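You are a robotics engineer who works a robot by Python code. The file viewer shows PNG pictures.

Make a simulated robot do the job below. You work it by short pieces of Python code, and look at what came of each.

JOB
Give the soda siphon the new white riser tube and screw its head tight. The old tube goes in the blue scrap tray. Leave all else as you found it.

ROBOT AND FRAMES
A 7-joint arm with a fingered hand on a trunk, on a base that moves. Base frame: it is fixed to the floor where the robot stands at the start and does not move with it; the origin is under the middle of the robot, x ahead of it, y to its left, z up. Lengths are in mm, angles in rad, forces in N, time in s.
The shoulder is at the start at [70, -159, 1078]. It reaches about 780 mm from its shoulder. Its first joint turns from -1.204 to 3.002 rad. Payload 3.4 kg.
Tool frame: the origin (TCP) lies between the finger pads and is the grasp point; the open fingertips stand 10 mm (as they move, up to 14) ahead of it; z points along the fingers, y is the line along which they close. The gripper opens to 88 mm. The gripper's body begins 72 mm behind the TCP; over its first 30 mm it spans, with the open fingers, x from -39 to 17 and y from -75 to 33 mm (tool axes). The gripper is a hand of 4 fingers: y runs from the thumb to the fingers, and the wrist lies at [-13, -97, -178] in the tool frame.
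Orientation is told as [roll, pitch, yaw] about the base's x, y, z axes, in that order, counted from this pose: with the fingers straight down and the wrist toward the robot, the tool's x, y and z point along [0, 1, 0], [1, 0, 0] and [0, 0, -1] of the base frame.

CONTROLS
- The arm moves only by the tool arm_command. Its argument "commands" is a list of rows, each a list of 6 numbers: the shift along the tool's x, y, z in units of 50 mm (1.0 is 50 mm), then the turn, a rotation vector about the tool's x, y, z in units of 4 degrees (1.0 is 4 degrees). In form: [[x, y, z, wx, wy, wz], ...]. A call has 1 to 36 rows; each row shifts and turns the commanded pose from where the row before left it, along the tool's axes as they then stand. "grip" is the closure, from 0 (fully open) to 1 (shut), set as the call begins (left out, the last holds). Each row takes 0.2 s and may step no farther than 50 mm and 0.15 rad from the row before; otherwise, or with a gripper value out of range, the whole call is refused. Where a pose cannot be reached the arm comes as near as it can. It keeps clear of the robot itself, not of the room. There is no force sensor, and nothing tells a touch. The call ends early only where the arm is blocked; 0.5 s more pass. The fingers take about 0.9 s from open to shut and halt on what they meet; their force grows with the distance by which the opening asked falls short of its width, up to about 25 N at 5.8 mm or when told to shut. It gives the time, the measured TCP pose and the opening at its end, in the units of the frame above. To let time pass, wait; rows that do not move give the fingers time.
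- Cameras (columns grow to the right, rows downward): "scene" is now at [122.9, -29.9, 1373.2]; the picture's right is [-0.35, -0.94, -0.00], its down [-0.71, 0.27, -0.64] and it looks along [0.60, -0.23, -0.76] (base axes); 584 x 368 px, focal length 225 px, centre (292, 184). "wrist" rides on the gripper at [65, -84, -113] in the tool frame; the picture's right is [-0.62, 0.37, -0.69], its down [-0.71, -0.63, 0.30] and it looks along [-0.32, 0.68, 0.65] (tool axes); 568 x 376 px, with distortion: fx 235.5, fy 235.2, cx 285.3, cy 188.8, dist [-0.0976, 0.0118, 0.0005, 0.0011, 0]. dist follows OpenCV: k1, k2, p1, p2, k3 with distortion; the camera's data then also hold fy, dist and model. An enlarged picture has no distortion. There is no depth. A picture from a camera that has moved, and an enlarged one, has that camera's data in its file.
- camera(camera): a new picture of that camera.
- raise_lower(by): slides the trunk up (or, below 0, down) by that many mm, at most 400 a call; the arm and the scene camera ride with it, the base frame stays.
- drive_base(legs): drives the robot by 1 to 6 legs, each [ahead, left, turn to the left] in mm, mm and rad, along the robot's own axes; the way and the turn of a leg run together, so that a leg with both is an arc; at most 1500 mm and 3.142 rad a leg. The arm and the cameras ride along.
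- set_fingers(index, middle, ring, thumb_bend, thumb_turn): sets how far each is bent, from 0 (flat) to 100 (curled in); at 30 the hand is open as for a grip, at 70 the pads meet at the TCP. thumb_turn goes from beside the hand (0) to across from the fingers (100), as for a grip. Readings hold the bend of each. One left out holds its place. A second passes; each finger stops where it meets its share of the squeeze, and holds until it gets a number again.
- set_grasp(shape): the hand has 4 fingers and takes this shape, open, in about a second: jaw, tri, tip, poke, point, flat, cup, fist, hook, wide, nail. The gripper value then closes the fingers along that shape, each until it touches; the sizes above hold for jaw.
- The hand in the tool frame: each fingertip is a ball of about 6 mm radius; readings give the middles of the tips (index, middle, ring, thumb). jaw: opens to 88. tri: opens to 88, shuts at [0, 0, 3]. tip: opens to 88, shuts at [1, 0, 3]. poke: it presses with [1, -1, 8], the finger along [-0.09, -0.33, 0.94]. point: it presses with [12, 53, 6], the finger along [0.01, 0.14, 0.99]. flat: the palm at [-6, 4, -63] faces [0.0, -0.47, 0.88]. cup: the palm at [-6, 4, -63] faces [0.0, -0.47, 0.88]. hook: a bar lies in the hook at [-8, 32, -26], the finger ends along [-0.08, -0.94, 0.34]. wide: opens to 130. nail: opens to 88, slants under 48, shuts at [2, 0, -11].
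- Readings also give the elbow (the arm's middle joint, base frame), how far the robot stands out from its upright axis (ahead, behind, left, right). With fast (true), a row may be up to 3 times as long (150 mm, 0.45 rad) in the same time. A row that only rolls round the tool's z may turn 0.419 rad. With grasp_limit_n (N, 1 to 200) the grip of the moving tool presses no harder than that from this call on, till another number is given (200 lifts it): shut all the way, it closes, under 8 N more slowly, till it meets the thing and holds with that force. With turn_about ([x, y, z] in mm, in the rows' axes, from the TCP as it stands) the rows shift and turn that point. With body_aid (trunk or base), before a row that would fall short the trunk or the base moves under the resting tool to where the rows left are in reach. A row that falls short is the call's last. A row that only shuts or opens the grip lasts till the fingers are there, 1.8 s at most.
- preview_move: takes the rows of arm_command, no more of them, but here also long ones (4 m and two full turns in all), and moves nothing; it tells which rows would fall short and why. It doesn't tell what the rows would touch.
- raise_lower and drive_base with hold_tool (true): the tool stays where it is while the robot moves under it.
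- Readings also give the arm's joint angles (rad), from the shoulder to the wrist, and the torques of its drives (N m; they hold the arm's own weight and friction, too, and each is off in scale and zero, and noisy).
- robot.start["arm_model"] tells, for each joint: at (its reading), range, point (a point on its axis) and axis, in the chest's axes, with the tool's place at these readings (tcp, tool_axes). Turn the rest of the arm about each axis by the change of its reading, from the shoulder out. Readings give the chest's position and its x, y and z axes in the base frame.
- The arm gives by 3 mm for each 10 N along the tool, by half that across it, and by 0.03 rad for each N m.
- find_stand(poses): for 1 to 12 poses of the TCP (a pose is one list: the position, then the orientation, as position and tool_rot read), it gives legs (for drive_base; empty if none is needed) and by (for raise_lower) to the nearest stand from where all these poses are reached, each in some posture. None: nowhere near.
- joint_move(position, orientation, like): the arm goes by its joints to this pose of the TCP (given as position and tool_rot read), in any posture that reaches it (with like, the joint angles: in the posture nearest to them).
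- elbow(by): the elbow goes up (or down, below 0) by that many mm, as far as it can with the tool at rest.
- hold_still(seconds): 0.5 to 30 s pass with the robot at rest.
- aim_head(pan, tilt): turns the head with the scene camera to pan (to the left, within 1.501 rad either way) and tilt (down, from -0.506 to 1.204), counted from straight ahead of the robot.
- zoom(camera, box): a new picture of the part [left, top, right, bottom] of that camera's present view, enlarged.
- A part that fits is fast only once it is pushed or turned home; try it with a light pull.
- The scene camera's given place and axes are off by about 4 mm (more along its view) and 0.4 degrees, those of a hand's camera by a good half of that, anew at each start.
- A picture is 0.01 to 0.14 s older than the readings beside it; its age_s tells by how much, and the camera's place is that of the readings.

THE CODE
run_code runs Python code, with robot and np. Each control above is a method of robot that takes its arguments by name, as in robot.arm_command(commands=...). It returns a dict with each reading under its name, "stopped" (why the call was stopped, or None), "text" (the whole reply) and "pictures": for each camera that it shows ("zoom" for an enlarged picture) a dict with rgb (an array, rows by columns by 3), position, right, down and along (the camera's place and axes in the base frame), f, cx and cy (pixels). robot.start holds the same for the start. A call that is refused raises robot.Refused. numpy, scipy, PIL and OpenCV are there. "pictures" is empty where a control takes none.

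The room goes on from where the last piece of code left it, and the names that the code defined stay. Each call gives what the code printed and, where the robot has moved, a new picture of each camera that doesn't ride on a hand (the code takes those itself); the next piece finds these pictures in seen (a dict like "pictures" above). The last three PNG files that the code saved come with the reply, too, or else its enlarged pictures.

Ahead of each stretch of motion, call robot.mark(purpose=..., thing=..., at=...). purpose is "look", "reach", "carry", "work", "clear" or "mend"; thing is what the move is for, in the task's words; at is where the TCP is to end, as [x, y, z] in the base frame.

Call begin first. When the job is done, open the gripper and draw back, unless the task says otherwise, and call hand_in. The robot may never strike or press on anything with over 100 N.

Request:
begin()

```text
The code runs in /workdir/runs/start0.
t: 0.0
position: [327.2, -518.9, 1099.2]
tool_rot: [0.003, 0.002, -0.001]
finger_gap: 87.4
shape: jaw
bend: [30.0, 30.0, 30.0, 30.0, 97.0]
fingertips: [[5.3, 48.9, 2.2], [-8.7, 50.3, 3.3], [-23.2, 50.6, 0.5], [-0.2, -50.5, 1.1]]
joint angles: [2.892, 0.25, -1.234, 1.534, -2.306, 1.178, 1.625]
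joint torques: [4.78, -7.78, -0.55, -4.58, 0.36, 0.0, 0.01]
elbow: [143.1, -253.9, 1333.0]
trunk travel left (down, up): [-700.0, 140.0]
robot x, y, heading: [-0.3, 2.5, 0.0]
stands out: [391.0, 225.0, 222.0, 569.0]
chest position: [-0.5, -2.5, 1076.2]
chest axes: [[1.0, 0.0, 0.0], [0.0, 1.0, 0.0017], [0.0, -0.0017, 1.0]]
head pan, tilt: [-0.361, 0.869]
at 0 s; pictures: scene
```

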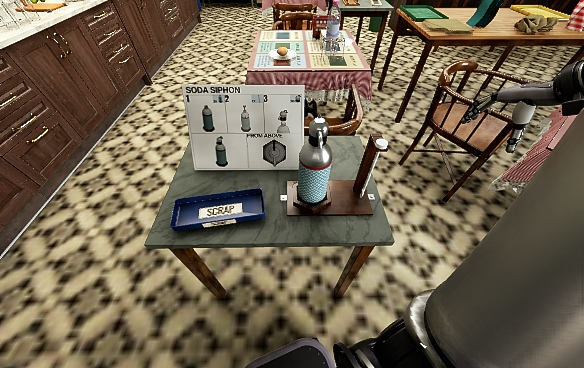

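```python
from PIL import Image
import json
print({k:(v if k not in('pictures',) else None) for k,v in robot.start.items() if k!='text'})
def save(p,name):
    Image.fromarray(p['rgb']).save(name)
r=robot.zoom(camera='scene',box=[175,78,315,178]); z1=r['pictures']['zoom']; save(z1,'card.png')
r=robot.zoom(camera='scene',box=[270,105,410,225]); z2=r['pictures']['zoom']; save(z2,'siphon.png')
r=robot.zoom(camera='scene',box=[140,160,300,255]); z3=r['pictures']['zoom']; save(z3,'tray.png')
print({k:(v if k!='rgb' else v.shape) for k,v in z2.items()})
```

```text
{'stopped': None, 't': 0.0, 'position': [327.2, -518.9, 1099.2], 'tool_rot': [0.003, 0.002, -0.001], 'finger_gap': 87.4, 'shape': 'jaw', 'bend': [30.0, 30.0, 30.0, 30.0, 97.0], 'fingertips': [[5.3, 48.9, 2.2], [-8.7, 50.3, 3.3], [-23.2, 50.6, 0.5], [-0.2, -50.5, 1.1]], 'joint angles': [2.892, 0.25, -1.234, 1.534, -2.306, 1.178, 1.625], 'joint torques': [4.78, -7.78, -0.55, -4.58, 0.36, 0.0, 0.01], 'elbow': [143.1, -253.9, 1333.0], 'trunk travel left (down, up)': [-700.0, 140.0], 'robot x, y, heading': [-0.3, 2.5, 0.0], 'stands out': [391.0, 225.0, 222.0, 569.0], 'chest position': [-0.5, -2.5, 1076.2], 'chest axes': [[1.0, 0.0, 0.0], [0.0, 1.0, 0.0017], [0.0, -0.0017, 1.0]], 'head pan, tilt': [-0.361, 0.869], 'pictures': None, 'arm_model': {'at': [2.89149, 0.25011, -1.23412, 1.53467, -2.30541, 1.17862, 1.6256], 'range': [[-1.15192, 2.96706], [-0.40143, 2.56563], [-2.56563, 2.56563], [0.03491, 2.51327], [-2.86234, 2.86234], [-2.00713, 2.00713], [-3.00197, 3.00197]], 'point': [[70.0, -90.4, 0.4], [70.0, -157.0, 0.5], [90.1, -177.7, 79.3], [144.6, -252.0, 254.5], [176.4, -344.4, 256.1], [230.3, -527.9, 201.9], [263.4, -528.0, 158.0]], 'axis': [[0.0, -1.0, 0.0017], [0.9689, -0.0004, -0.2475], [0.2398, -0.246, 0.9391], [0.9347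, 0.3198, -0.1549], [0.2707, -0.9233, -0.2725], [0.7974, 0.0564, 0.6008], [0.6018, -0.0017, -0.7986]], 'slides': [False, False, False, False, False, False, False], 'tcp': [327.1, -515.7, 24.1], 'tool_axes': [[-0.0003, 1.0, -0.0024], [1.0, 0.0003, 0.0], [0.0, -0.0024, -1.0]]}}
{'position': array([ 122.9,  -29.9, 1373.2]), 'right': array([-0.3541, -0.9352, -0.0015]), 'down': array([-0.7144,  0.2716, -0.6448]), 'along': array([ 0.6035, -0.2273, -0.7643]), 'f': 690.9, 'cx': 144.8, 'cy': 242.3, 'age_s': 0.039, 'rgb': (368, 584, 3)}
at 0 s; pictures: card.png, siphon.png, tray.png
```

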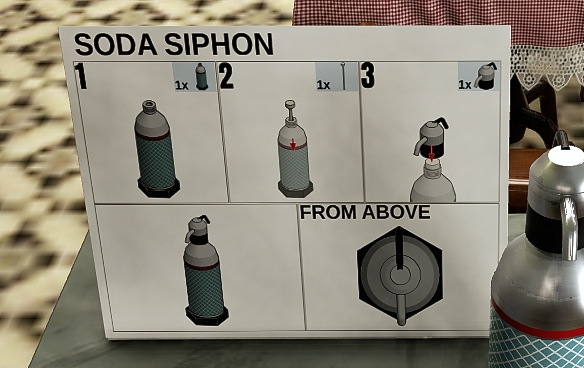

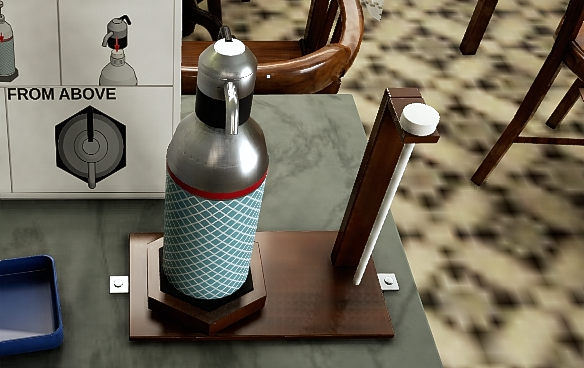

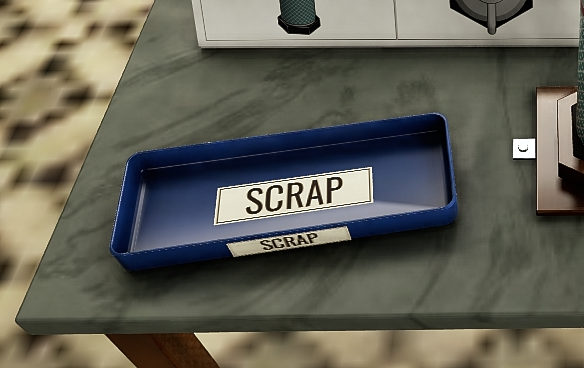

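```python
def zoom(box,name,cam='scene',scale=2):
    r=robot.zoom(camera=cam,box=box); z=r['pictures']['zoom']
    im=Image.fromarray(z['rgb']); im=im.resize((im.width*scale,im.height*scale),Image.LANCZOS); im.save(name)
    return z
zh=zoom([290,112,350,172],'head.png')
zt=zoom([345,125,405,205],'tube.png')
zc=zoom([225,90,310,170],'card.png')
for z in (zh,zt,zc): print({k:(v if k!='rgb' else v.shape) for k,v in z.items()})
```

```text
{'position': array([ 122.9,  -29.9, 1373.2]), 'right': array([-0.3541, -0.9352, -0.0015]), 'down': array([-0.7144,  0.2716, -0.6448]), 'along': array([ 0.6035, -0.2273, -0.7643]), 'f': 1381.9, 'cx': 120.3, 'cy': 441.6, 'age_s': 0.039, 'rgb': (368, 584, 3)}
{'position': array([ 122.9,  -29.9, 1373.2]), 'right': array([-0.3541, -0.9352, -0.0015]), 'down': array([-0.7144,  0.2716, -0.6448]), 'along': array([ 0.6035, -0.2273, -0.7643]), 'f': 1036.4, 'cx': -89.8, 'cy': 271.4, 'age_s': 0.039, 'rgb': (368, 584, 3)}
{'position': array([ 122.9,  -29.9, 1373.2]), 'right': array([-0.3541, -0.9352, -0.0015]), 'down': array([-0.7144,  0.2716, -0.6448]), 'along': array([ 0.6035, -0.2273, -0.7643]), 'f': 1036.4, 'cx': 404.7, 'cy': 432.4, 'age_s': 0.039, 'rgb': (368, 584, 3)}
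at 0 s; pictures: head.png, tube.png, card.png
```

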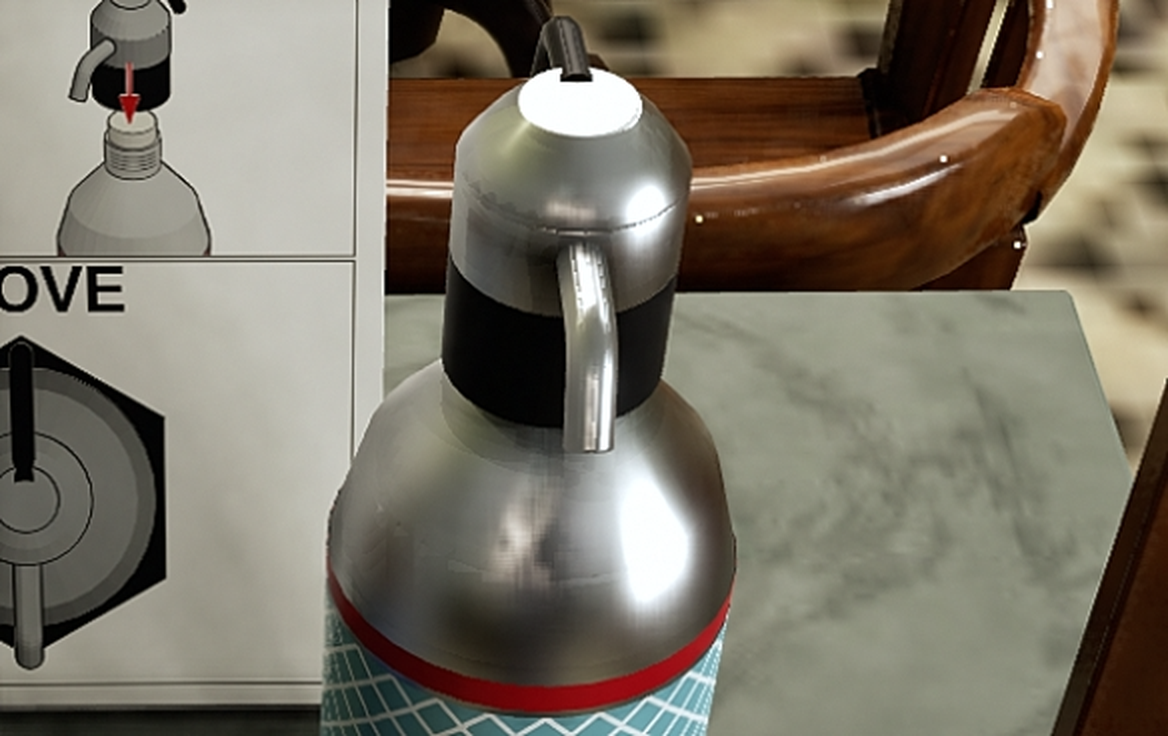

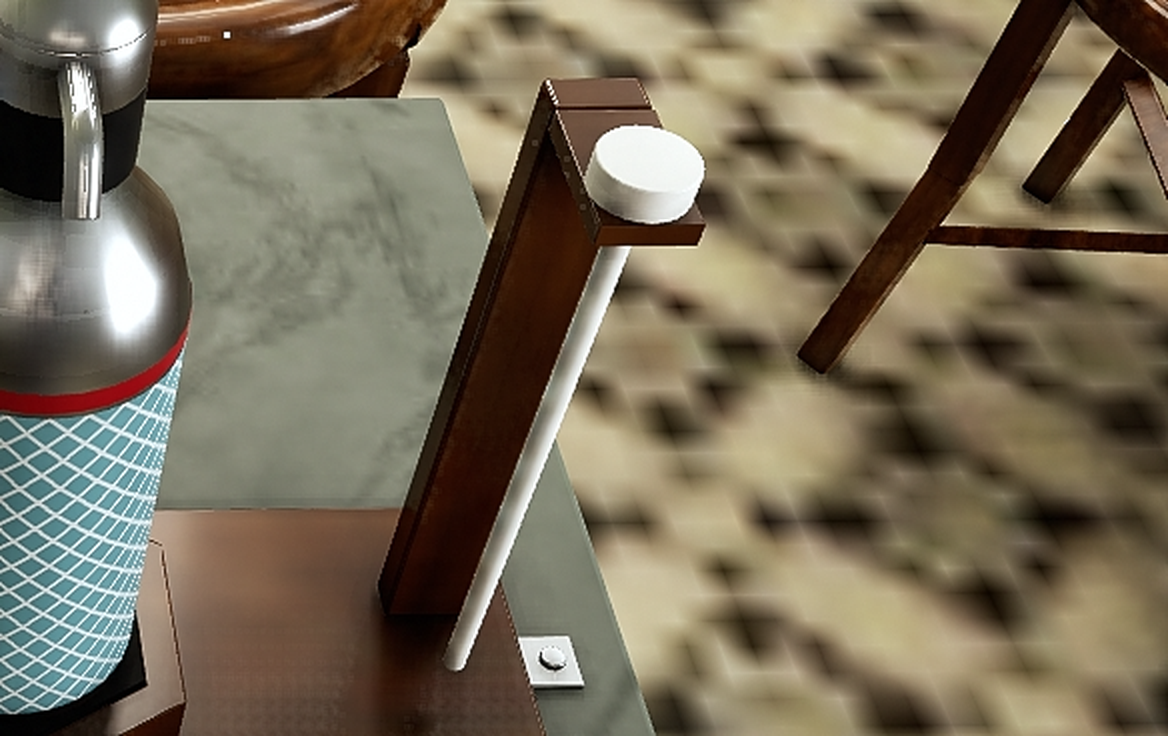

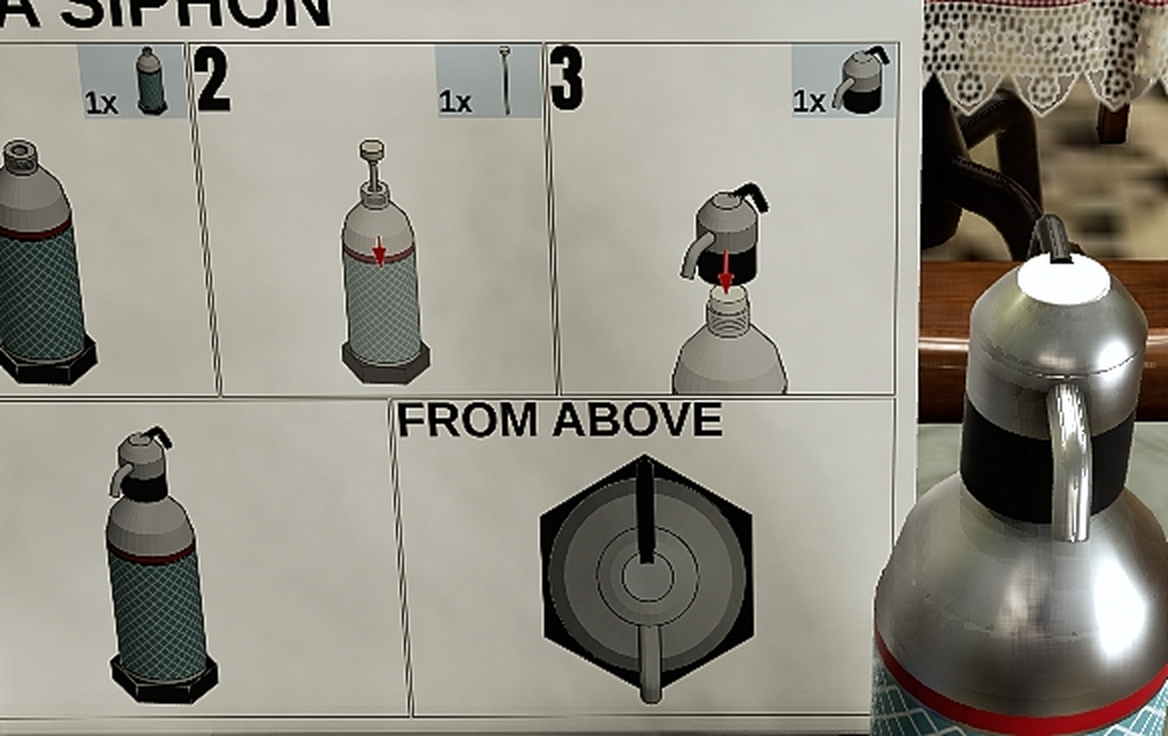

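```python
r=robot.camera(camera='wrist'); w0=r['pictures']['wrist']
print({k:(v if k!='rgb' else v.shape) for k,v in w0.items()})
def savez(p,name,scale=2):
    im=Image.fromarray(p['rgb']); im=im.resize((im.width*scale,im.height*scale),Image.LANCZOS); im.save(name)
savez(w0,'w0.png')
r=robot.camera(camera='scene'); s0=r['pictures']['scene']; savez(s0,'s0.png')
print({k:(v if k!='rgb' else v.shape) for k,v in s0.items()})
```

```text
{'position': array([ 244. , -454.5, 1211.9]), 'right': array([ 0.3689, -0.6206,  0.692 ]), 'down': array([-0.6299, -0.7144, -0.3049]), 'along': array([ 0.6834, -0.3235, -0.6544]), 'f': 235.5, 'cx': 285.3, 'cy': 188.8, 'fy': 235.2, 'dist': array([-0.0976,  0.0118,  0.0005,  0.0011,  0.    ]), 'model': 'radial', 'age_s': 0.034, 'rgb': (376, 568, 3)}
{'position': array([ 122.9,  -29.9, 1373.2]), 'right': array([-0.3541, -0.9352, -0.0015]), 'down': array([-0.7144,  0.2716, -0.6448]), 'along': array([ 0.6035, -0.2273, -0.7643]), 'f': 225.3, 'cx': 292.0, 'cy': 184.0, 'age_s': 0.039, 'rgb': (368, 584, 3)}
at 0 s; pictures: w0.png, s0.png
```

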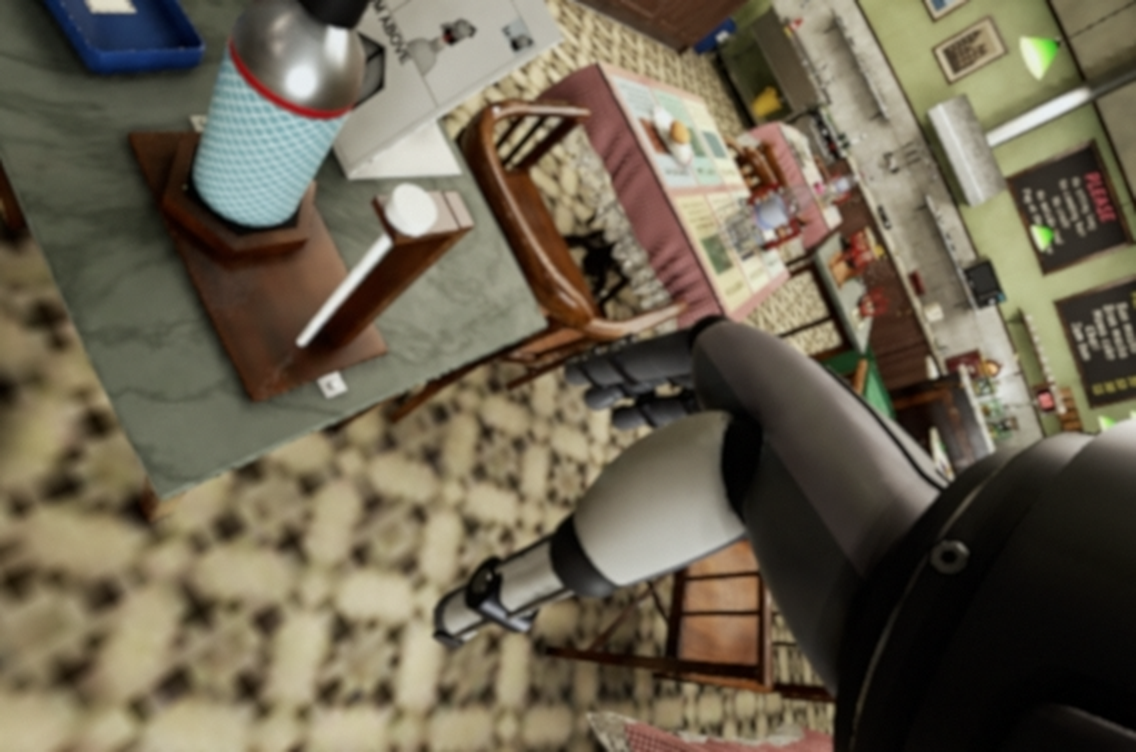

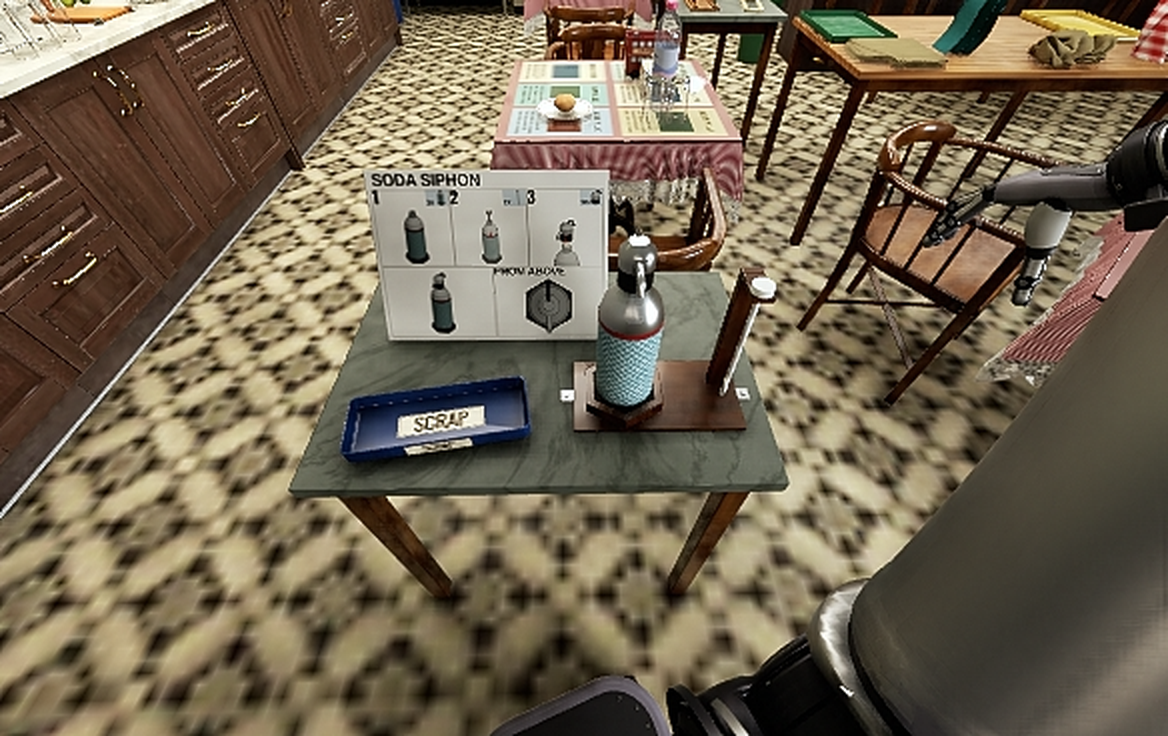

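```python
wa=zoom([50,0,260,140],'wa.png',cam='wrist')
wb=zoom([90,80,270,210],'wb.png',cam='wrist')
sa=zoom([275,155,395,235],'sa.png')
for z in (wa,wb,sa): print({k:(v if k!='rgb' else v.shape) for k,v in z.items()})
```

```text
{'position': array([ 244. , -454.5, 1211.9]), 'right': array([ 0.3689, -0.6206,  0.692 ]), 'down': array([-0.6299, -0.7144, -0.3049]), 'along': array([ 0.6834, -0.3235, -0.6544]), 'f': 495.8, 'cx': 609.8, 'cy': 479.8, 'age_s': 0.034, 'rgb': (377, 568, 3)}
{'position': array([ 244. , -454.5, 1211.9]), 'right': array([ 0.3689, -0.6206,  0.692 ]), 'down': array([-0.6299, -0.7144, -0.3049]), 'along': array([ 0.6834, -0.3235, -0.6544]), 'f': 617.9, 'cx': 588.0, 'cy': 316.6, 'age_s': 0.034, 'rgb': (377, 568, 3)}
{'position': array([ 122.9,  -29.9, 1373.2]), 'right': array([-0.3541, -0.9352, -0.0015]), 'down': array([-0.7144,  0.2716, -0.6448]), 'along': array([ 0.6035, -0.2273, -0.7643]), 'f': 1036.4, 'cx': 94.2, 'cy': 133.4, 'age_s': 0.039, 'rgb': (368, 584, 3)}
at 0 s; pictures: wa.png, wb.png, sa.png
```

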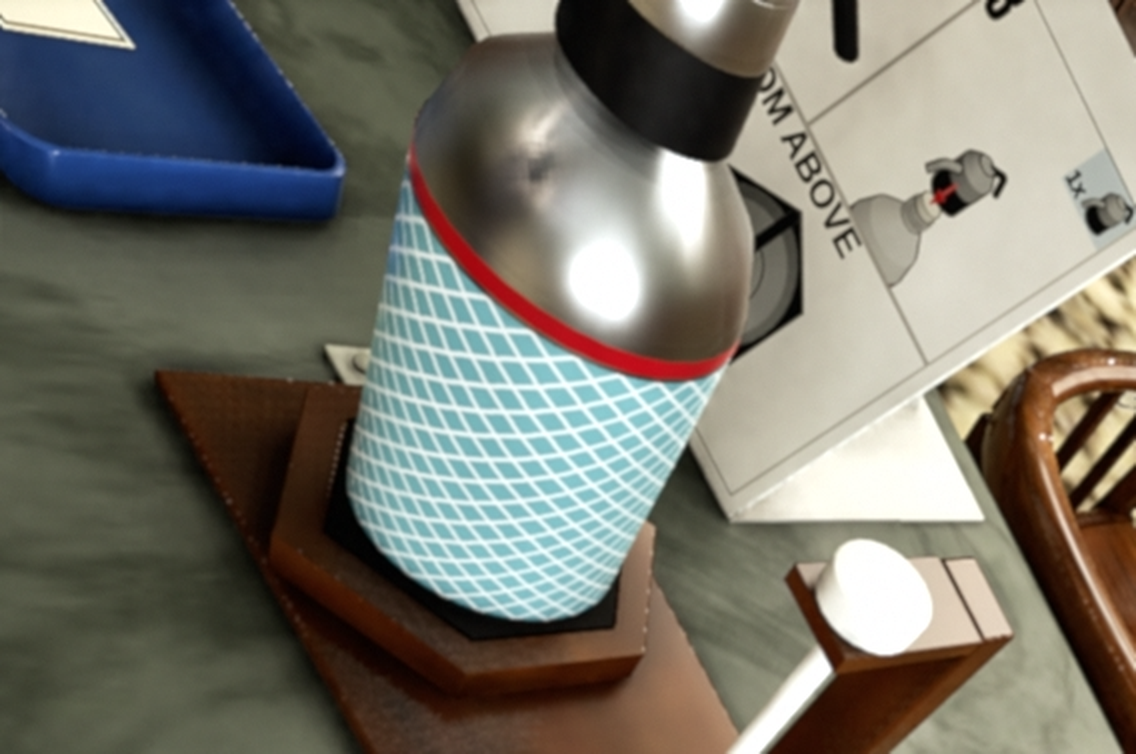

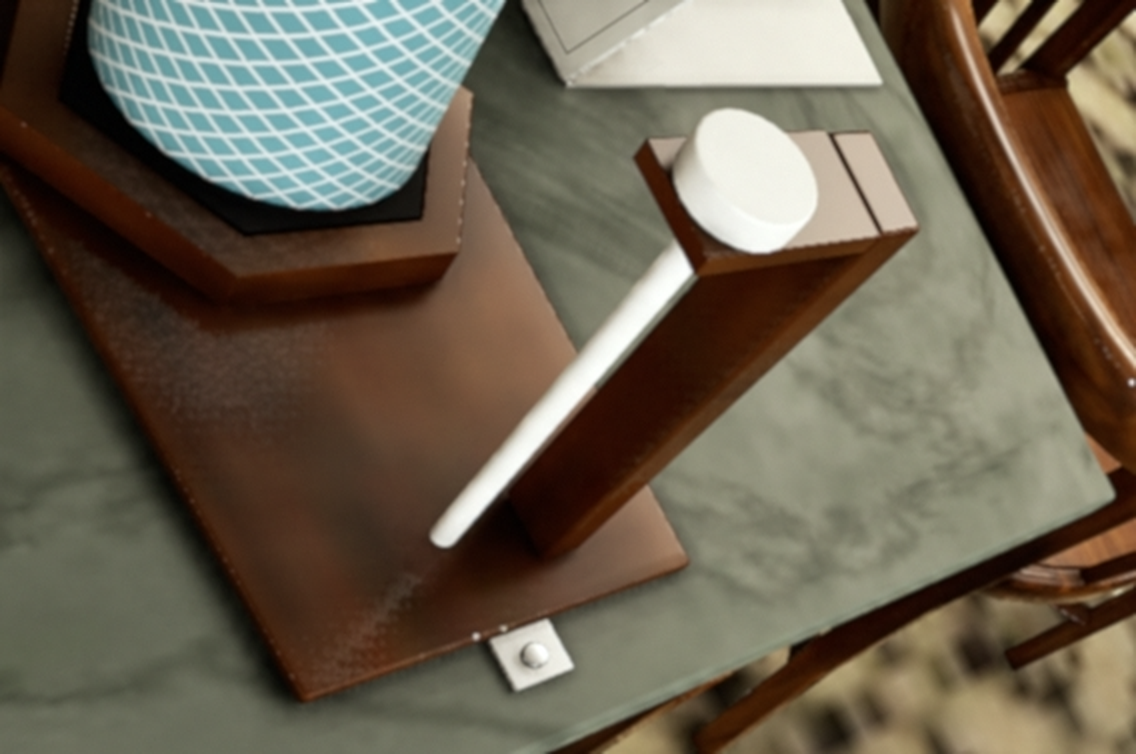

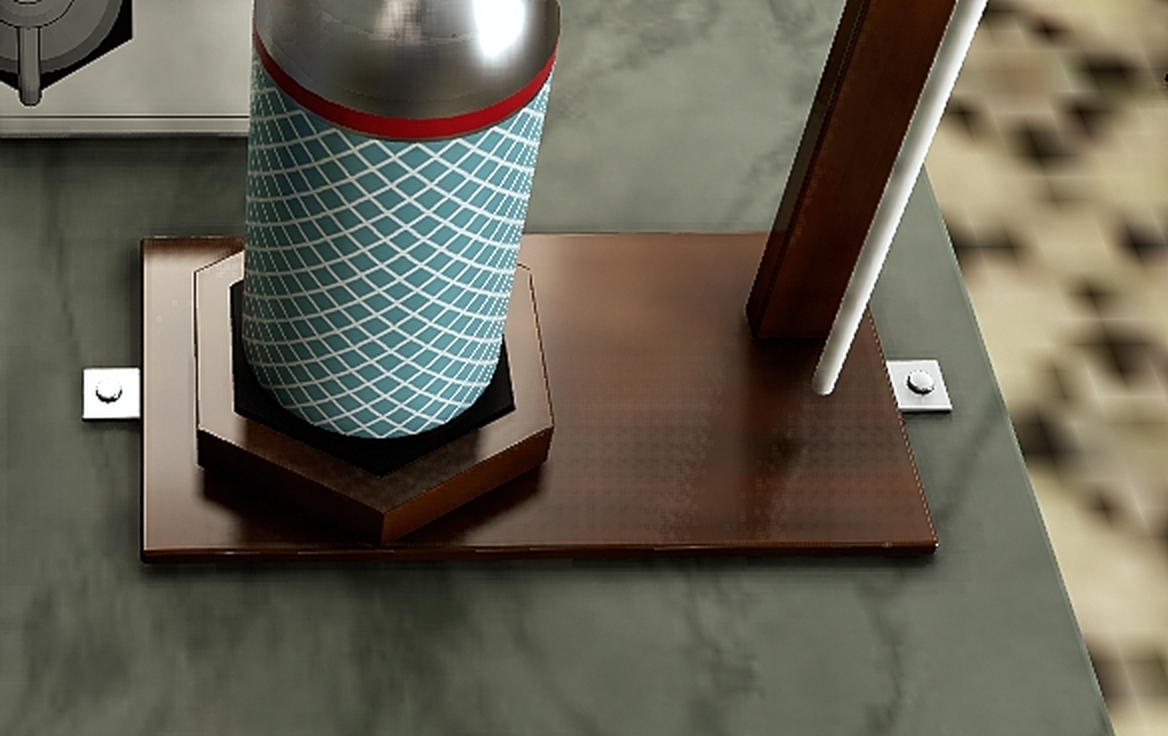

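```python
import cv2
from scipy.spatial.transform import Rotation as Rot
from scipy.optimize import least_squares
np.set_printoptions(precision=1,suppress=True,linewidth=150)
def ray(p,u,v,s=2):
    u=(u+0.5)/s-0.5; v=(v+0.5)/s-0.5
    if 'dist' in p and p.get('dist') is not None:
        K=np.array([[p['f'],0,p['cx']],[0,p.get('fy',p['f']),p['cy']],[0,0,1]])
        x,y=cv2.undistortPoints(np.array([[[u,v]]],float),K,np.array(p['dist']))[0,0]
    else:
        x=(u-p['cx'])/p['f']; y=(v-p['cy'])/p['f']
    d=np.array(p['along'])+x*np.array(p['right'])+y*np.array(p['down'])
    return np.array(p['position'],float),d/np.linalg.norm(d)
def tri(*rays):
    A=np.zeros((3,3));b=np.zeros(3)
    for o,d in rays:
        M=np.eye(3)-np.outer(d,d);A+=M;b+=M@o
    X=np.linalg.solve(A,b)
    return X,[round(float(np.linalg.norm(np.cross(X-o,d))),1) for o,d in rays]
def onz(r,z):
    o,d=r; return o+d*(z-o[2])/d[2]
def proj(p,X,s=2):
    X=np.atleast_2d(X)-np.array(p['position'])
    x=X@p['right']/(X@p['along']); y=X@p['down']/(X@p['along'])
    if 'dist' in p and p.get('dist') is not None:
        k1,k2,p1,p2,k3=p['dist']; r2=x*x+y*y; k=1+k1*r2+k2*r2*r2
        x,y=x*k+2*p1*x*y+p2*(r2+2*x*x), y*k+p1*(r2+2*y*y)+2*p2*x*y
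    u=p['f']*x+p['cx']; v=p.get('fy',p['f'])*y+p['cy']
    return np.stack([(u+0.5)*s-0.5,(v+0.5)*s-0.5],1)
print('screw',tri(ray(sa,921,381),ray(wb,534,655)))
print('board near right',tri(ray(sa,937,543),ray(wb,303,696)))
print('board near left',tri(ray(sa,143,551),ray(wa,157,373)))
print('tube tip',tri(ray(sa,823,387),ray(wb,442,538)))
print('cap top',tri(ray(zt,650,161),ray(wb,755,168)))
print('stand top near right',tri(ray(zt,704,224),ray(wb,709,254)))
print('stand top near left',tri(ray(zt,599,226),ray(wb,649,140)))
print('stand top far right',tri(ray(zt,638,79),ray(wb,917,227)))
print('stand top far left',tri(ray(zt,546,80),ray(wb,868,132)))
print('table far right',tri(ray(zt,440,99),ray(wb,1114,497)))
print('hex right near',tri(ray(sa,553,428),ray(wb,238,277)))
print('hex near',tri(ray(sa,384,512),ray(wa,273,537)))
print('hex right far',tri(ray(sa,530,267),ray(wb,458,251)))
print('black hex right near',tri(ray(sa,514,408),ray(wb,246,234)))
print('black hex near',tri(ray(sa,381,474),ray(wa,323,527)))
print('table near right',tri(ray(s0,789,485),ray(w0,161,498)))
```

```text
screw (array([ 469.6, -460.4,  737.9]), [1.8, 1.8])
board near right (array([ 403.9, -422.2,  742. ]), [1.4, 1.4])
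board near left (array([ 503.3, -156. ,  738.4]), [1.7, 1.7])
tube tip (array([ 468.5, -410.6,  759.3]), [1.6, 1.6])
cap top (array([ 468.6, -410.3,  994.8]), [1.5, 1.5])
stand top near right (array([ 449.3, -418.3,  985. ]), [1.4, 1.4])
stand top near left (array([ 460.4, -391.7,  983.4]), [1.4, 1.4])
stand top far right (array([ 512.3, -440.9,  983.5]), [1.8, 1.8])
stand top far left (array([ 522.1, -414.9,  983.2]), [1.7, 1.7])
table far right (array([ 794.8, -614.1,  723.2]), [2.3, 2.3])
hex right near (array([ 486.7, -308.1,  761.2]), [1.1, 1.1])
hex near (array([ 474.1, -235.8,  761.7]), [2.0, 2.0])
hex right far (array([ 555.8, -333.6,  763.2]), [1.8, 1.8])
black hex right near (array([ 498.9, -298.1,  763.2]), [0.8, 0.8])
black hex near (array([ 488.1, -240.2,  765.4]), [0.9, 0.9])
table near right (array([ 298.9, -430.2,  732.3]), [1.6, 1.6])
at 0 s; pictures: none, as the robot has not moved
```

```python
def circ_res(p,pts,c,r,z):
    out=[]
    for u,v in pts:
        X=onz(ray(p,u,v),z); out.append(np.hypot(X[0]-c[0],X[1]-c[1])-r)
    return out
# collar top boundary, collar bottom, red band lower edge, flat top
ct_s=[(450,258),(470,285),(500,303),(545,314),(630,308),(660,291),(674,273)]
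cb_s=[(443,372),(465,402),(500,420),(550,427),(630,409),(655,388)]
ct_w=[(632,3),(660,33),(700,59),(740,75),(765,74)]
cb_w=[(557,35),(580,75),(620,115),(670,149),(715,161)]
rb_s=[(330,583),(360,635),(420,682),(480,704),(540,712),(600,706),(660,682),(710,640)]
rb_w=[(412,185),(440,240),(500,305),(580,355),(650,378),(700,377)]
def f(x):
    c=x[:2]
    return np.array(circ_res(zh,ct_s,c,x[2],x[3])+circ_res(wa,ct_w,c,x[2],x[3])+circ_res(zh,cb_s,c,x[2],x[4])+circ_res(wa,cb_w,c,x[2],x[4])+circ_res(zh,rb_s,c,x[5],x[6])+circ_res(wa,rb_w,c,x[5],x[6]))
sol=least_squares(f,[543,-261,25,1020,990,50,920]); print(sol.x, np.abs(sol.fun).max())
ax=sol.x[:2]
def on_axis_plane(r,ax):
    o,d=r; t=((ax-o[:2])@d[:2])/(d[:2]@d[:2]); return o+t*d
print('top flat centre',on_axis_plane(ray(zh,580,102),ax))
print('top flat L,R',on_axis_plane(ray(zh,518,102),ax),on_axis_plane(ray(zh,642,102),ax))
for z in range(1020,1060,5):
    print(z,np.array(circ_res(zh,[(465,190),(500,215),(550,228),(630,227),(675,205)],ax,0,z)))
print('lever tip ray',[onz(ray(wa,846,55),z) for z in (1020,1030,1040,1050)])
print('spout tip',[onz(ray(zh,589,447),z) for z in (990,1000,1010,1020)])
print('spout root',[onz(ray(zh,581,255),z) for z in (1020,1030,1040)])
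print('lever top',[onz(ray(zh,560,22),z) for z in (1050,1060,1070)])
# tray corners
for n,(u,v) in dict(nl=(110,256),nr=(459,207),fr=(445,112),fl=(127,155)).items():
    print(n,onz(ray(z3,u,v,1),755))
print('tray',tri(ray(z3,443,114,1),ray(wa,340,165)), tri(ray(z3,455,204,1),ray(wa,55,152)))
for n,(u,v) in dict(nl=(290,490),nr=(789,485),fr=(719,272)).items(): print('table',n,onz(ray(s0,u,v),730))
print('card bottom right',onz(ray(wa,732,520),730),'card back',onz(ray(wa,982,519),730),'card bl',onz(ray(s0,388,339),730))
```

```text
[ 544.8 -262.1   23.2 1013.4  984.6   47.2  922.4] 2.7764850728940473
top flat centre [ 544.9 -261.8 1050.8]
top flat L,R [ 550.6 -250.8 1049.9] [ 538.8 -272.4 1052.2]
1020 [24.9 14.7  3.7 13.1 24.6]
1025 [22.5 14.8  7.8 13.3 22. ]
1030 [22.1 17.7 14.2 16.7 21.3]
1035 [23.9 22.4 20.8 21.8 22.9]
1040 [27.4 28.  27.6 27.6 26.3]
1045 [32.  34.1 34.3 33.8 30.9]
1050 [37.4 40.4 41.1 40.3 36.3]
1055 [43.2 46.9 47.9 46.8 42.2]
lever tip ray [array([ 581.1, -285. , 1020. ]), array([ 563.5, -293.9, 1030. ]), array([ 545.9, -302.7, 1040. ]), array([ 528.4, -311.5, 1050. ])]
spout tip [array([ 511.4, -254.3,  990. ]), array([ 501.3, -248.4, 1000. ]), array([ 491.1, -242.5, 1010. ]), array([ 481. , -236.7, 1020. ])]
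spout root [array([ 535.9, -260.9, 1020. ]), array([ 524.2, -254.4, 1030. ]), array([ 512.5, -247.8, 1040. ])]
lever top [array([ 573.4, -270.8, 1050. ]), array([ 559.5, -263.3, 1060. ]), array([ 545.5, -255.9, 1070. ])]
nl [581.3 200.5 755. ]
nr [523.4 -89.9 755. ]
fr [ 632.5 -108.   755. ]
fl [687.8 182.7 755. ]
tray (array([ 621.8, -104.3,  764.3]), [1.1, 1.1]) (array([526.9, -87.2, 758.1]), [1.1, 1.1])
table nl [563.7 283.9 730. ]
table nr [ 301.1 -431.4  730. ]
table fr [ 790.9 -609.4  730. ]
card bottom right [ 682.  -286.9  730. ] card back [ 859.6 -353.7  730. ] card bl [840.3 115.2 730. ]
at 0 s; pictures: none, as the robot has not moved
```

```python
am=robot.start['arm_model']
Q0=np.array(am['at']);RNG=np.array(am['range']);PT=np.array(am['point']);AX=np.array(am['axis']);AX/=np.linalg.norm(AX,axis=1)[:,None]
TCP0=np.array(am['tcp']);TR0=np.array(am['tool_axes']).T
R0=np.array([[0,1,0],[1,0,0],[0,0,-1]],float).T
def Rof(rpy): return Rot.from_euler('xyz',rpy).as_matrix()@R0
def fk(q,full=False):
    R=np.eye(3);t=np.zeros(3);pts=[]
    for i in range(7):
        pts.append(R@PT[i]+t)
        Ri=Rot.from_rotvec(AX[i]*(q[i]-Q0[i])).as_matrix()
        t=R@(PT[i]-Ri@PT[i])+t;R=R@Ri
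    return (R@TCP0+t,R@TR0,pts) if full else (R@TCP0+t,R@TR0)
def ik(p,R,q0,chest,w=0.5):
    def f(q):
        P,RR=fk(q)
        return np.r_[P+chest-p,300*Rot.from_matrix(RR@R.T).as_rotvec(),w*(q-q0)]
    s=least_squares(f,np.clip(q0,RNG[:,0]+.03,RNG[:,1]-.03),bounds=(RNG[:,0]+.02,RNG[:,1]-.02))
    return s.x,np.linalg.norm(s.fun[:6])
np.set_printoptions(precision=2,suppress=True,linewidth=170)
for dz in (0,130):
    chest=np.array([-0.5,-2.5,1076.2+dz])
    print('trunk',dz)
    qm,e=ik(np.array([545,-262,1020]),Rof([0,0,0]),Q0,chest)
    for sg in (1,-1):
        q=qm.copy()
        for y in range(0,181,20):
            q,e=ik(np.array([545,-262,1020]),Rof([0,0,np.radians(sg*y)]),q,chest)
            print(sg*y,q,round(e,1),fk(q,True)[2][3]+chest)
```

```text
trunk 0
0 [ 2.57 -0.29 -0.66  1.73 -1.89  0.76  2.  ] 0.0 [ 235.79  -96.44 1294.59]
20 [ 2.58 -0.13 -0.61  1.63 -1.96  0.91  1.7 ] 0.0 [ 239.26 -140.33 1300.12]
40 [ 2.53  0.01 -0.58  1.48 -2.08  1.1   1.49] 0.0 [ 249.79 -176.21 1291.92]
60 [ 2.45  0.11 -0.53  1.28 -2.2   1.32  1.31] 0.0 [ 265.85 -203.33 1273.24]
80 [ 2.33  0.18 -0.48  1.03 -2.3   1.56  1.14] 0.0 [ 285.7  -221.71 1245.48]
100 [ 2.17  0.22 -0.43  0.73 -2.38  1.82  0.98] 0.0 [ 307.49 -232.66 1207.49]
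120 [ 2.06  0.34  0.03  0.48 -2.84  1.99  0.86] 7.2 [ 316.8  -250.62 1174.86]
140 [ 2.13  0.23 -0.15  0.65 -2.84  1.99  0.47] 28.6 [ 314.88 -226.69 1196.58]
160 [ 2.14  0.08 -0.36  0.74 -2.84  1.99  0.05] 39.8 [ 317.56 -192.73 1205.01]
180 [ 2.11 -0.05 -0.57  0.75 -2.84  1.99 -0.38] 36.2 [ 322.76 -159.58 1199.02]
0 [ 2.57 -0.29 -0.66  1.73 -1.89  0.76  2.  ] 0.0 [ 235.79  -96.44 1294.59]
-20 [ 2.59 -0.38 -0.63  1.77 -2.08  0.6   2.51] 0.0 [ 229.1   -70.59 1290.54]
-40 [ 2.59 -0.38 -0.6   1.78 -2.33  0.51  2.98] 27.5 [ 228.95  -69.99 1290.4 ]
-60 [ 2.56 -0.38 -0.64  1.9  -2.11  0.4   2.98] 93.4 [ 234.09  -70.92 1286.86]
-80 [ 2.61 -0.38 -0.49  2.09 -1.79  0.07  2.98] 151.7 [ 225.8   -67.59 1291.7 ]
-100 [ 2.46  0.08  0.09  1.27 -0.75 -1.41  1.98] 0.0 [ 266.76 -178.42 1276.28]
-120 [ 2.32  0.06  0.05  1.02 -0.63 -1.66  2.16] 0.0 [ 292.96 -174.11 1246.85]
-140 [ 2.16  0.07  0.04  0.72 -0.51 -1.92  2.36] 0.0 [ 317.77 -178.66 1207.45]
-160 [ 2.09 -0.03 -0.4   0.66 -0.   -1.99  2.51] 16.3 [ 325.2  -161.62 1193.8 ]
-180 [ 2.15  0.08 -0.22  0.72  0.   -1.99  2.91] 33.9 [ 318.07 -187.53 1205.26]
trunk 130
0 [ 2.35 -0.21 -0.55  1.82 -1.42  0.58  1.51] 0.0 [ 284.18 -116.74 1383.29]
20 [ 2.32 -0.09 -0.57  1.72 -1.57  0.78  1.3 ] 0.0 [ 291.08 -148.13 1379.54]
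40 [ 2.26 -0.01 -0.58  1.57 -1.75  0.99  1.15] 0.0 [ 300.38 -173.21 1366.72]
60 [ 2.18  0.06 -0.58  1.37 -1.92  1.21  1.02] 0.0 [ 311.12 -192.57 1346.8 ]
80 [ 2.08  0.11 -0.57  1.14 -2.06  1.42  0.89] 0.0 [ 322.18 -206.6  1320.86]
100 [ 1.96  0.15 -0.55  0.89 -2.19  1.63  0.74] 0.0 [ 332.34 -216.   1289.3 ]
120 [ 1.82  0.18 -0.55  0.58 -2.28  1.85  0.59] 0.0 [ 339.82 -223.43 1250.74]
140 [ 1.72  0.26 -0.06  0.3  -2.84  1.99  0.46] 4.2 [ 340.34 -234.46 1217.8 ]
160 [ 1.76  0.16 -0.27  0.4  -2.84  1.99  0.1 ] 10.6 [ 344.65 -212.16 1231.54]
180 [ 1.75  0.06 -0.47  0.41 -2.84  1.99 -0.26] 6.7 [ 348.11 -189.65 1230.44]
0 [ 2.35 -0.21 -0.55  1.82 -1.42  0.58  1.51] 0.0 [ 284.18 -116.74 1383.29]
-20 [ 2.35 -0.32 -0.53  1.86 -1.44  0.37  1.91] 0.0 [ 278.84  -85.7  1379.42]
-40 [ 2.35 -0.38 -0.48  1.82 -2.17  0.22  2.98] 0.3 [ 275.86  -67.45 1374.17]
-60 [ 2.33 -0.38 -0.49  1.92 -1.9   0.11  2.98] 56.1 [ 278.31  -67.49 1371.12]
-80 [ 2.35  0.1   0.06  1.56 -1.   -0.93  2.05] 0.0 [ 287.82 -184.26 1382.26]
-100 [ 2.25  0.08  0.08  1.37 -0.82 -1.17  2.19] 0.0 [ 304.76 -178.7  1359.61]
-120 [ 2.13  0.08  0.08  1.13 -0.66 -1.41  2.34] 0.0 [ 320.96 -178.92 1331.16]
-140 [ 2.    0.1   0.08  0.87 -0.52 -1.64  2.51] 0.0 [ 334.68 -184.76 1296.92]
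-160 [ 1.84  0.13  0.1   0.57 -0.39 -1.87  2.73] 0.0 [ 344.43 -194.38 1254.61]
-180 [ 1.76  0.13 -0.14  0.4  -0.   -1.99  2.95] 6.3 [ 346.81 -199.73 1230.68]
at 0 s; pictures: none, as the robot has not moved
```

```python
def ik2(p,R,q0,chest,q2=None):
    def f(q):
        P,RR=fk(q)
        return np.r_[P+chest-p,300*Rot.from_matrix(RR@R.T).as_rotvec(),0.2*(q-q0),0 if q2 is None else 20*(q[1]-q2)]
    s=least_squares(f,np.clip(q0,RNG[:,0]+.03,RNG[:,1]-.03),bounds=(RNG[:,0]+.02,RNG[:,1]-.02))
    return s.x,np.linalg.norm(s.fun[:6])
print('card top right',[onz(ray(s0,609,170),z) for z in (980,1000,1030)])
for dz in (60,130):
  chest=np.array([-0.5,-2.5,1076.2+dz])
  for q2 in (0.1,0.5):
    print('trunk',dz,'q2',q2)
    q=np.array([2.25,0.08,0.08,1.37,-0.82,-1.17,2.19])
    for y in range(-130,101,23):
        q,e=ik2(np.array([545,-262,1012]),Rof([0,0,np.radians(y)]),q,chest,q2)
        print(y,q,round(e,1),fk(q,True)[2][3]+chest)
```

```text
card top right [array([ 858.79, -355.54,  980.  ]), array([ 821.36, -338.97, 1000.  ]), array([ 765.21, -314.13, 1030.  ])]
trunk 60 q2 0.1
-130 [ 2.17  0.1   0.1   0.99 -0.62 -1.65  2.37] 0.0 [ 315.38 -184.32 1270.95]
-107 [ 2.32  0.1   0.11  1.27 -0.77 -1.38  2.17] 0.0 [ 292.39 -184.03 1306.46]
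-84 [ 2.46  0.1   0.08  1.51 -0.9  -1.08  1.96] 0.0 [ 267.58 -184.9  1334.74]
-61 [ 2.57  0.1   0.01  1.69 -1.   -0.76  1.72] 0.0 [ 244.45 -186.83 1355.21]
-38 [ 2.64  0.1  -0.09  1.81 -0.99 -0.42  1.36] 0.0 [ 227.97 -189.7  1367.08]
-15 [ 2.66  0.1  -0.21  1.84 -0.05 -0.17  0.08] 0.0 [ 223.07 -193.41 1369.87]
8 [ 2.62  0.1  -0.33  1.77  1.   -0.42 -1.3 ] 0.0 [ 232.24 -196.42 1363.1 ]
31 [ 2.52  0.1  -0.43  1.63  1.08 -0.78 -1.67] 0.0 [ 252.94 -199.02 1346.2 ]
54 [ 2.38  0.1  -0.51  1.42  1.06 -1.14 -1.92] 0.0 [ 279.31 -201.13 1319.32]
77 [ 2.21  0.1  -0.59  1.16  1.03 -1.47 -2.14] 0.0 [ 305.26 -203.   1283.76]
100 [ 2.03  0.1  -0.69  0.86  1.04 -1.78 -2.36] 0.0 [ 326.78 -205.4  1240.62]
trunk 60 q2 0.5
-130 [ 1.95  0.46  0.96  0.99 -1.36 -1.99  2.6 ] 0.1 [ 317.51 -263.57 1218.88]
-107 [ 2.13  0.5   0.77  1.27 -1.39 -1.75  2.37] 0.0 [ 296.85 -276.08 1254.25]
-84 [ 2.32  0.5   0.56  1.51 -1.41 -1.45  2.13] 0.0 [ 271.08 -280.09 1291.37]
-61 [ 2.48  0.5   0.39  1.69 -1.46 -1.13  1.88] 0.0 [ 243.44 -283.95 1319.34]
-38 [ 2.61  0.5   0.22  1.81 -1.49 -0.79  1.58] 0.0 [ 218.72 -287.85 1337.59]
-15 [ 2.69  0.5   0.07  1.84 -1.34 -0.45  1.09] 0.0 [ 203.22 -291.47 1346.  ]
8 [ 2.69  0.5  -0.03  1.77 -0.43 -0.29 -0.15] 0.0 [ 201.77 -294.3  1345.11]
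31 [ 2.62  0.5  -0.08  1.63  0.26 -0.53 -1.16] 0.0 [ 214.93 -295.49 1335.34]
54 [ 2.5   0.5  -0.07  1.42  0.37 -0.87 -1.56] 0.0 [ 238.44 -295.15 1316.03]
77 [ 2.34  0.5   0.01  1.16  0.31 -1.22 -1.82] 0.0 [ 266.3  -293.13 1286.74]
100 [ 2.14  0.5   0.2   0.86  0.15 -1.55 -2.03] 0.0 [ 293.94 -288.48 1246.65]
trunk 130 q2 0.1
-130 [ 2.05  0.1   0.1   1.01 -0.62 -1.52  2.44] 0.0 [ 329.79 -184.46 1310.25]
-107 [ 2.19  0.1   0.11  1.29 -0.81 -1.26  2.26] 0.0 [ 312.91 -184.13 1345.42]
-84 [ 2.31  0.1   0.08  1.52 -0.99 -0.98  2.1 ] 0.0 [ 294.24 -184.99 1373.85]
-61 [ 2.41  0.1   0.01  1.71 -1.17 -0.66  1.94] 0.0 [ 276.81 -186.91 1394.77]
-38 [ 2.47  0.1  -0.09  1.82 -1.39 -0.33  1.81] 0.0 [ 264.62 -189.77 1406.98]
-15 [ 2.48  0.1  -0.22  1.85 -0.94  0.03  1.  ] 0.0 [ 261.66 -192.59 1409.39]
8 [ 2.44  0.1  -0.33  1.79  1.48 -0.39 -1.76] 0.0 [ 269.04 -196.51 1401.42]
31 [ 2.35  0.1  -0.43  1.64  1.32 -0.74 -1.91] 0.0 [ 285.08 -199.09 1382.93]
54 [ 2.22  0.1  -0.51  1.43  1.2  -1.08 -2.07] 0.0 [ 304.8  -201.17 1355.02]
77 [ 2.07  0.1  -0.58  1.18  1.12 -1.39 -2.25] 0.0 [ 323.41 -202.95 1319.57]
100 [ 1.91  0.1  -0.67  0.88  1.09 -1.67 -2.44] 0.0 [ 337.71 -205.11 1278.  ]
trunk 130 q2 0.5
-130 [ 1.78  0.5   1.07  1.01 -1.48 -1.92  2.67] 0.0 [ 324.41 -271.42 1246.54]
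-107 [ 2.    0.5   0.75  1.29 -1.43 -1.64  2.45] 0.0 [ 309.96 -276.46 1293.86]
-84 [ 2.18  0.5   0.55  1.52 -1.49 -1.36  2.24] 0.0 [ 291.05 -280.36 1330.83]
-61 [ 2.33  0.5   0.38  1.71 -1.6  -1.05  2.04] 0.0 [ 269.81 -284.18 1359.77]
-38 [ 2.45  0.5   0.21  1.82 -1.72 -0.71  1.82] 0.0 [ 250.18 -288.07 1379.69]
-15 [ 2.51  0.5   0.07  1.85 -1.77 -0.36  1.51] 0.0 [ 237.33 -291.68 1389.63]
8 [ 2.51  0.44 -0.08  1.79 -2.84  0.1   2.29] 0.1 [ 240.21 -281.16 1394.21]
31 [ 2.46  0.5  -0.09  1.64 -2.59  0.42  1.66] 0.0 [ 245.4  -295.7  1378.78]
54 [ 2.35  0.5  -0.08  1.43 -2.63  0.77  1.39] 0.0 [ 263.56 -295.39 1358.28]
77 [ 2.2   0.5   0.    1.18 -2.75  1.11  1.2 ] 0.0 [ 284.96 -293.41 1328.13]
100 [ 2.02  0.45  0.07  0.88 -2.84  1.45  0.97] 0.1 [ 309.55 -278.89 1291.66]
at 0 s; pictures: none, as the robot has not moved
```

```python
chest=np.array([-0.5,-2.5,1076.2])
for q2 in (0.1,0.35):
    print('q2',q2)
    q=np.array([2.25,0.08,0.08,1.37,-0.82,-1.17,2.19])
    for z in (1012,1090):
      for y in range(-110,71,30):
        q,e=ik2(np.array([545,-262,z]),Rof([0,0,np.radians(y)]),q if y>-110 else np.array([2.25,0.08,0.08,1.37,-0.82,-1.17,2.19]),chest,q2)
        print(z,y,q,round(e,1),fk(q,True)[2][3]+chest)
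qh,e=ik2(np.array([545,-262,1105]),Rof([0,0,np.radians(-110)]),np.array([2.25,0.08,0.08,1.37,-0.82,-1.17,2.19]),chest,0.25)
print(qh,e)
for s in np.linspace(0,1,11):
    P,R=fk(Q0+(qh-Q0)*s); print(round(s,1),P+chest,R[:,2])
```

```text
q2 0.1
1012 -110 [ 2.38  0.1   0.12  1.16 -0.75 -1.54  2.11] 0.0 [ 281.58 -183.68 1259.83]
1012 -80 [ 2.58  0.1   0.08  1.48 -0.86 -1.14  1.79] 0.0 [ 242.78 -184.96 1296.76]
1012 -50 [ 2.72  0.1  -0.03  1.7  -0.86 -0.71  1.37] 0.0 [ 209.53 -187.93 1318.95]
1012 -20 [ 2.78  0.1  -0.18  1.78 -0.32 -0.36  0.4 ] 0.0 [ 194.44 -192.21 1326.55]
1012 10 [ 2.73  0.1  -0.33  1.7   0.71 -0.54 -1.04] 0.0 [ 206.16 -196.48 1319.72]
1012 40 [ 2.57  0.1  -0.46  1.49  0.93 -1.   -1.61] 0.0 [ 240.42 -199.84 1296.39]
1012 70 [ 2.35  0.1  -0.58  1.17  0.98 -1.47 -1.96] 0.0 [ 282.71 -202.72 1254.96]
1090 -110 [ 2.43  0.1   0.16  0.97 -0.77 -1.74  1.97] 0.0 [ 273.04 -182.74 1269.39]
1090 -80 [ 2.65  0.1   0.09  1.33 -0.8  -1.32  1.63] 0.0 [ 225.5  -184.47 1309.38]
1090 -50 [ 2.81  0.1  -0.02  1.55 -0.71 -0.9   1.16] 0.0 [ 186.46 -187.55 1330.93]
1090 -20 [ 2.88  0.1  -0.16  1.63 -0.25 -0.6   0.31] 0.0 [ 168.8  -191.75 1337.86]
1090 10 [ 2.83  0.1  -0.32  1.56  0.47 -0.73 -0.78] 0.0 [ 181.58 -196.1  1332.05]
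1090 40 [ 2.66  0.1  -0.47  1.34  0.79 -1.15 -1.41] 0.0 [ 221.1  -199.9  1310.13]
1090 70 [ 2.4   0.1  -0.63  0.99  0.98 -1.64 -1.81] 0.0 [ 273.24 -204.06 1265.4 ]
q2 0.35
1012 -110 [ 2.3   0.35  0.54  1.16 -1.14 -1.75  2.26] 0.0 [ 286.1  -241.42 1236.3 ]
1012 -80 [ 2.52  0.35  0.36  1.48 -1.18 -1.35  1.93] 0.0 [ 246.33 -245.71 1277.69]
1012 -50 [ 2.7   0.35  0.19  1.7  -1.2  -0.92  1.54] 0.0 [ 208.09 -250.13 1304.03]
1012 -20 [ 2.8   0.35  0.01  1.78 -0.95 -0.51  0.86] 0.0 [ 184.49 -254.8  1315.02]
1012 10 [ 2.79  0.35 -0.13  1.7   0.05 -0.45 -0.55] 0.0 [ 186.94 -258.72 1312.21]
1012 40 [ 2.66  0.35 -0.2   1.49  0.49 -0.83 -1.37] 0.0 [ 214.86 -260.61 1295.22]
1012 70 [ 2.46  0.35 -0.2   1.17  0.54 -1.29 -1.77] 0.0 [ 255.9  -260.55 1261.48]
1090 -110 [ 2.31  0.35  0.69  0.97 -1.24 -1.96  2.12] 0.0 [ 282.47 -237.96 1242.79]
1090 -80 [ 2.58  0.35  0.43  1.33 -1.15 -1.52  1.77] 0.0 [ 232.73 -243.96 1289.6 ]
1090 -50 [ 2.78  0.35  0.24  1.55 -1.07 -1.09  1.34] 0.0 [ 188.23 -248.8  1315.51]
1090 -20 [ 2.89  0.35  0.06  1.63 -0.76 -0.72  0.65] 0.0 [ 162.01 -253.51 1325.11]
1090 10 [ 2.88  0.35 -0.08  1.56 -0.08 -0.68 -0.41] 0.0 [ 165.32 -257.36 1322.35]
1090 40 [ 2.74  0.35 -0.16  1.34  0.35 -1.01 -1.17] 0.0 [ 197.53 -259.41 1306.33]
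1090 70 [ 2.51  0.35 -0.16  0.99  0.47 -1.47 -1.61] 0.0 [ 246.87 -259.45 1270.74]
[ 2.38  0.25  0.49  0.92 -1.07 -1.9   2.04] 0.0006150137532584054
0.0 [ 326.6 -518.2 1100.3] [ 0. -0. -1.]
0.1 [ 416.59 -537.7  1118.68] [ 0.15 -0.18 -0.97]
0.2 [ 497.09 -540.51 1145.4 ] [ 0.3  -0.3  -0.91]
0.3 [ 561.21 -530.83 1172.95] [ 0.41 -0.38 -0.83]
0.4 [ 605.89 -513.45 1193.72] [ 0.49 -0.43 -0.76]
0.5 [ 631.5  -491.17 1201.64] [ 0.52 -0.45 -0.73]
0.6 [ 640.33 -463.6  1193.91] [ 0.5  -0.45 -0.74]
0.7 [ 634.79 -427.96 1172.34] [ 0.44 -0.41 -0.8 ]
0.8 [ 616.39 -381.51 1143.5 ] [ 0.34 -0.32 -0.89]
0.9 [ 585.97 -324.48 1117.48] [ 0.19 -0.18 -0.97]
1.0 [ 545. -262. 1105.] [ 0.  0. -1.]
at 0 s; pictures: none, as the robot has not moved
```

```python
S={}
def upd(r,show=True):
    for k in r:
        if k not in('text','pictures'): S[k]=r[k]
    if show:
        print('t',r.get('t'),'pos',r['position'],'rot deg',np.degrees(r['tool_rot']),'gap',r['finger_gap'],'stopped',r['stopped'])
        print(' q',r['joint angles'],'tq',r['joint torques'],'chest',r['chest position'])
        print(' tips',r['fingertips'],'bend',r['bend'])
    return r
robot.mark(purpose='reach',thing='siphon head',at=[545,-262,1012])
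r=upd(robot.set_grasp(shape='tri'))
qh,e=ik2(np.array([545,-262,1098]),Rof([0,0,np.radians(-110)]),np.array([2.25,0.08,0.08,1.37,-0.82,-1.17,2.19]),chest,0.15)
r=upd(robot.joint_move(position=[545,-262,1098],orientation=[0,0,float(np.radians(-110))],like=[float(x) for x in qh]))
print(r['text'])
w1=robot.camera(camera='wrist')['pictures']['wrist']; savez(w1,'w1.png')
```

```text
t 0.9 pos [327.6, -519.1, 1099.4] rot deg [ 0.17  0.11 -0.06] gap 86.0 stopped None
 q [2.89, 0.251, -1.234, 1.532, -2.306, 1.18, 1.627] tq [4.67, -7.9, -0.83, -4.47, 0.34, 0.03, -0.02] chest [-0.5, -2.5, 1076.2]
 tips [[7.4, 49.4, 1.2], [-6.8, 50.1, 2.4], [-20.9, -5.5, -43.0], [-0.2, -50.5, 1.1]] bend [31.0, 30.0, 93.0, 30.0, 97.0]
t 6.4 pos [545.9, -261.4, 1097.2] rot deg [  -0.11    0.06 -110.29] gap 86.0 stopped None
 q [2.431, 0.11, 0.182, 0.953, -0.791, -1.766, 1.969] tq [12.62, -1.49, 0.57, -4.53, -0.45, -0.21, -0.06] chest [0.9, -0.9, 1078.3]
 tips [[7.4, 49.4, 1.2], [-6.8, 50.1, 2.4], [-21.4, -6.0, -45.7], [-0.2, -50.5, 1.1]] bend [31.0, 30.0, 95.0, 30.0, 97.0]
t: 6.4
position: [545.9, -261.4, 1097.2]
tool_rot: [-0.002, 0.001, -1.925]
finger_gap: 86.0
shape: tri
bend: [31.0, 30.0, 95.0, 30.0, 97.0]
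fingertips: [[7.4, 49.4, 1.2], [-6.8, 50.1, 2.4], [-21.4, -6.0, -45.7], [-0.2, -50.5, 1.1]]
joint angles: [2.431, 0.11, 0.182, 0.953, -0.791, -1.766, 1.969]
joint torques: [12.62, -1.49, 0.57, -4.53, -0.45, -0.21, -0.06]
elbow: [272.2, -183.5, 1270.8]
trunk travel left (down, up): [-700.0, 140.0]
robot x, y, heading: [-0.3, 2.5, 0.0]
stands out: [662.0, 225.0, 222.0, 322.0]
chest position: [0.9, -0.9, 1078.3]
chest axes: [[1.0, 0.0, -0.0008], [0.0, 1.0, 0.0009], [0.0008, -0.0009, 1.0]]
head pan, tilt: [-0.361, 0.869]
at 6 s; pictures: scene, w1.png
```

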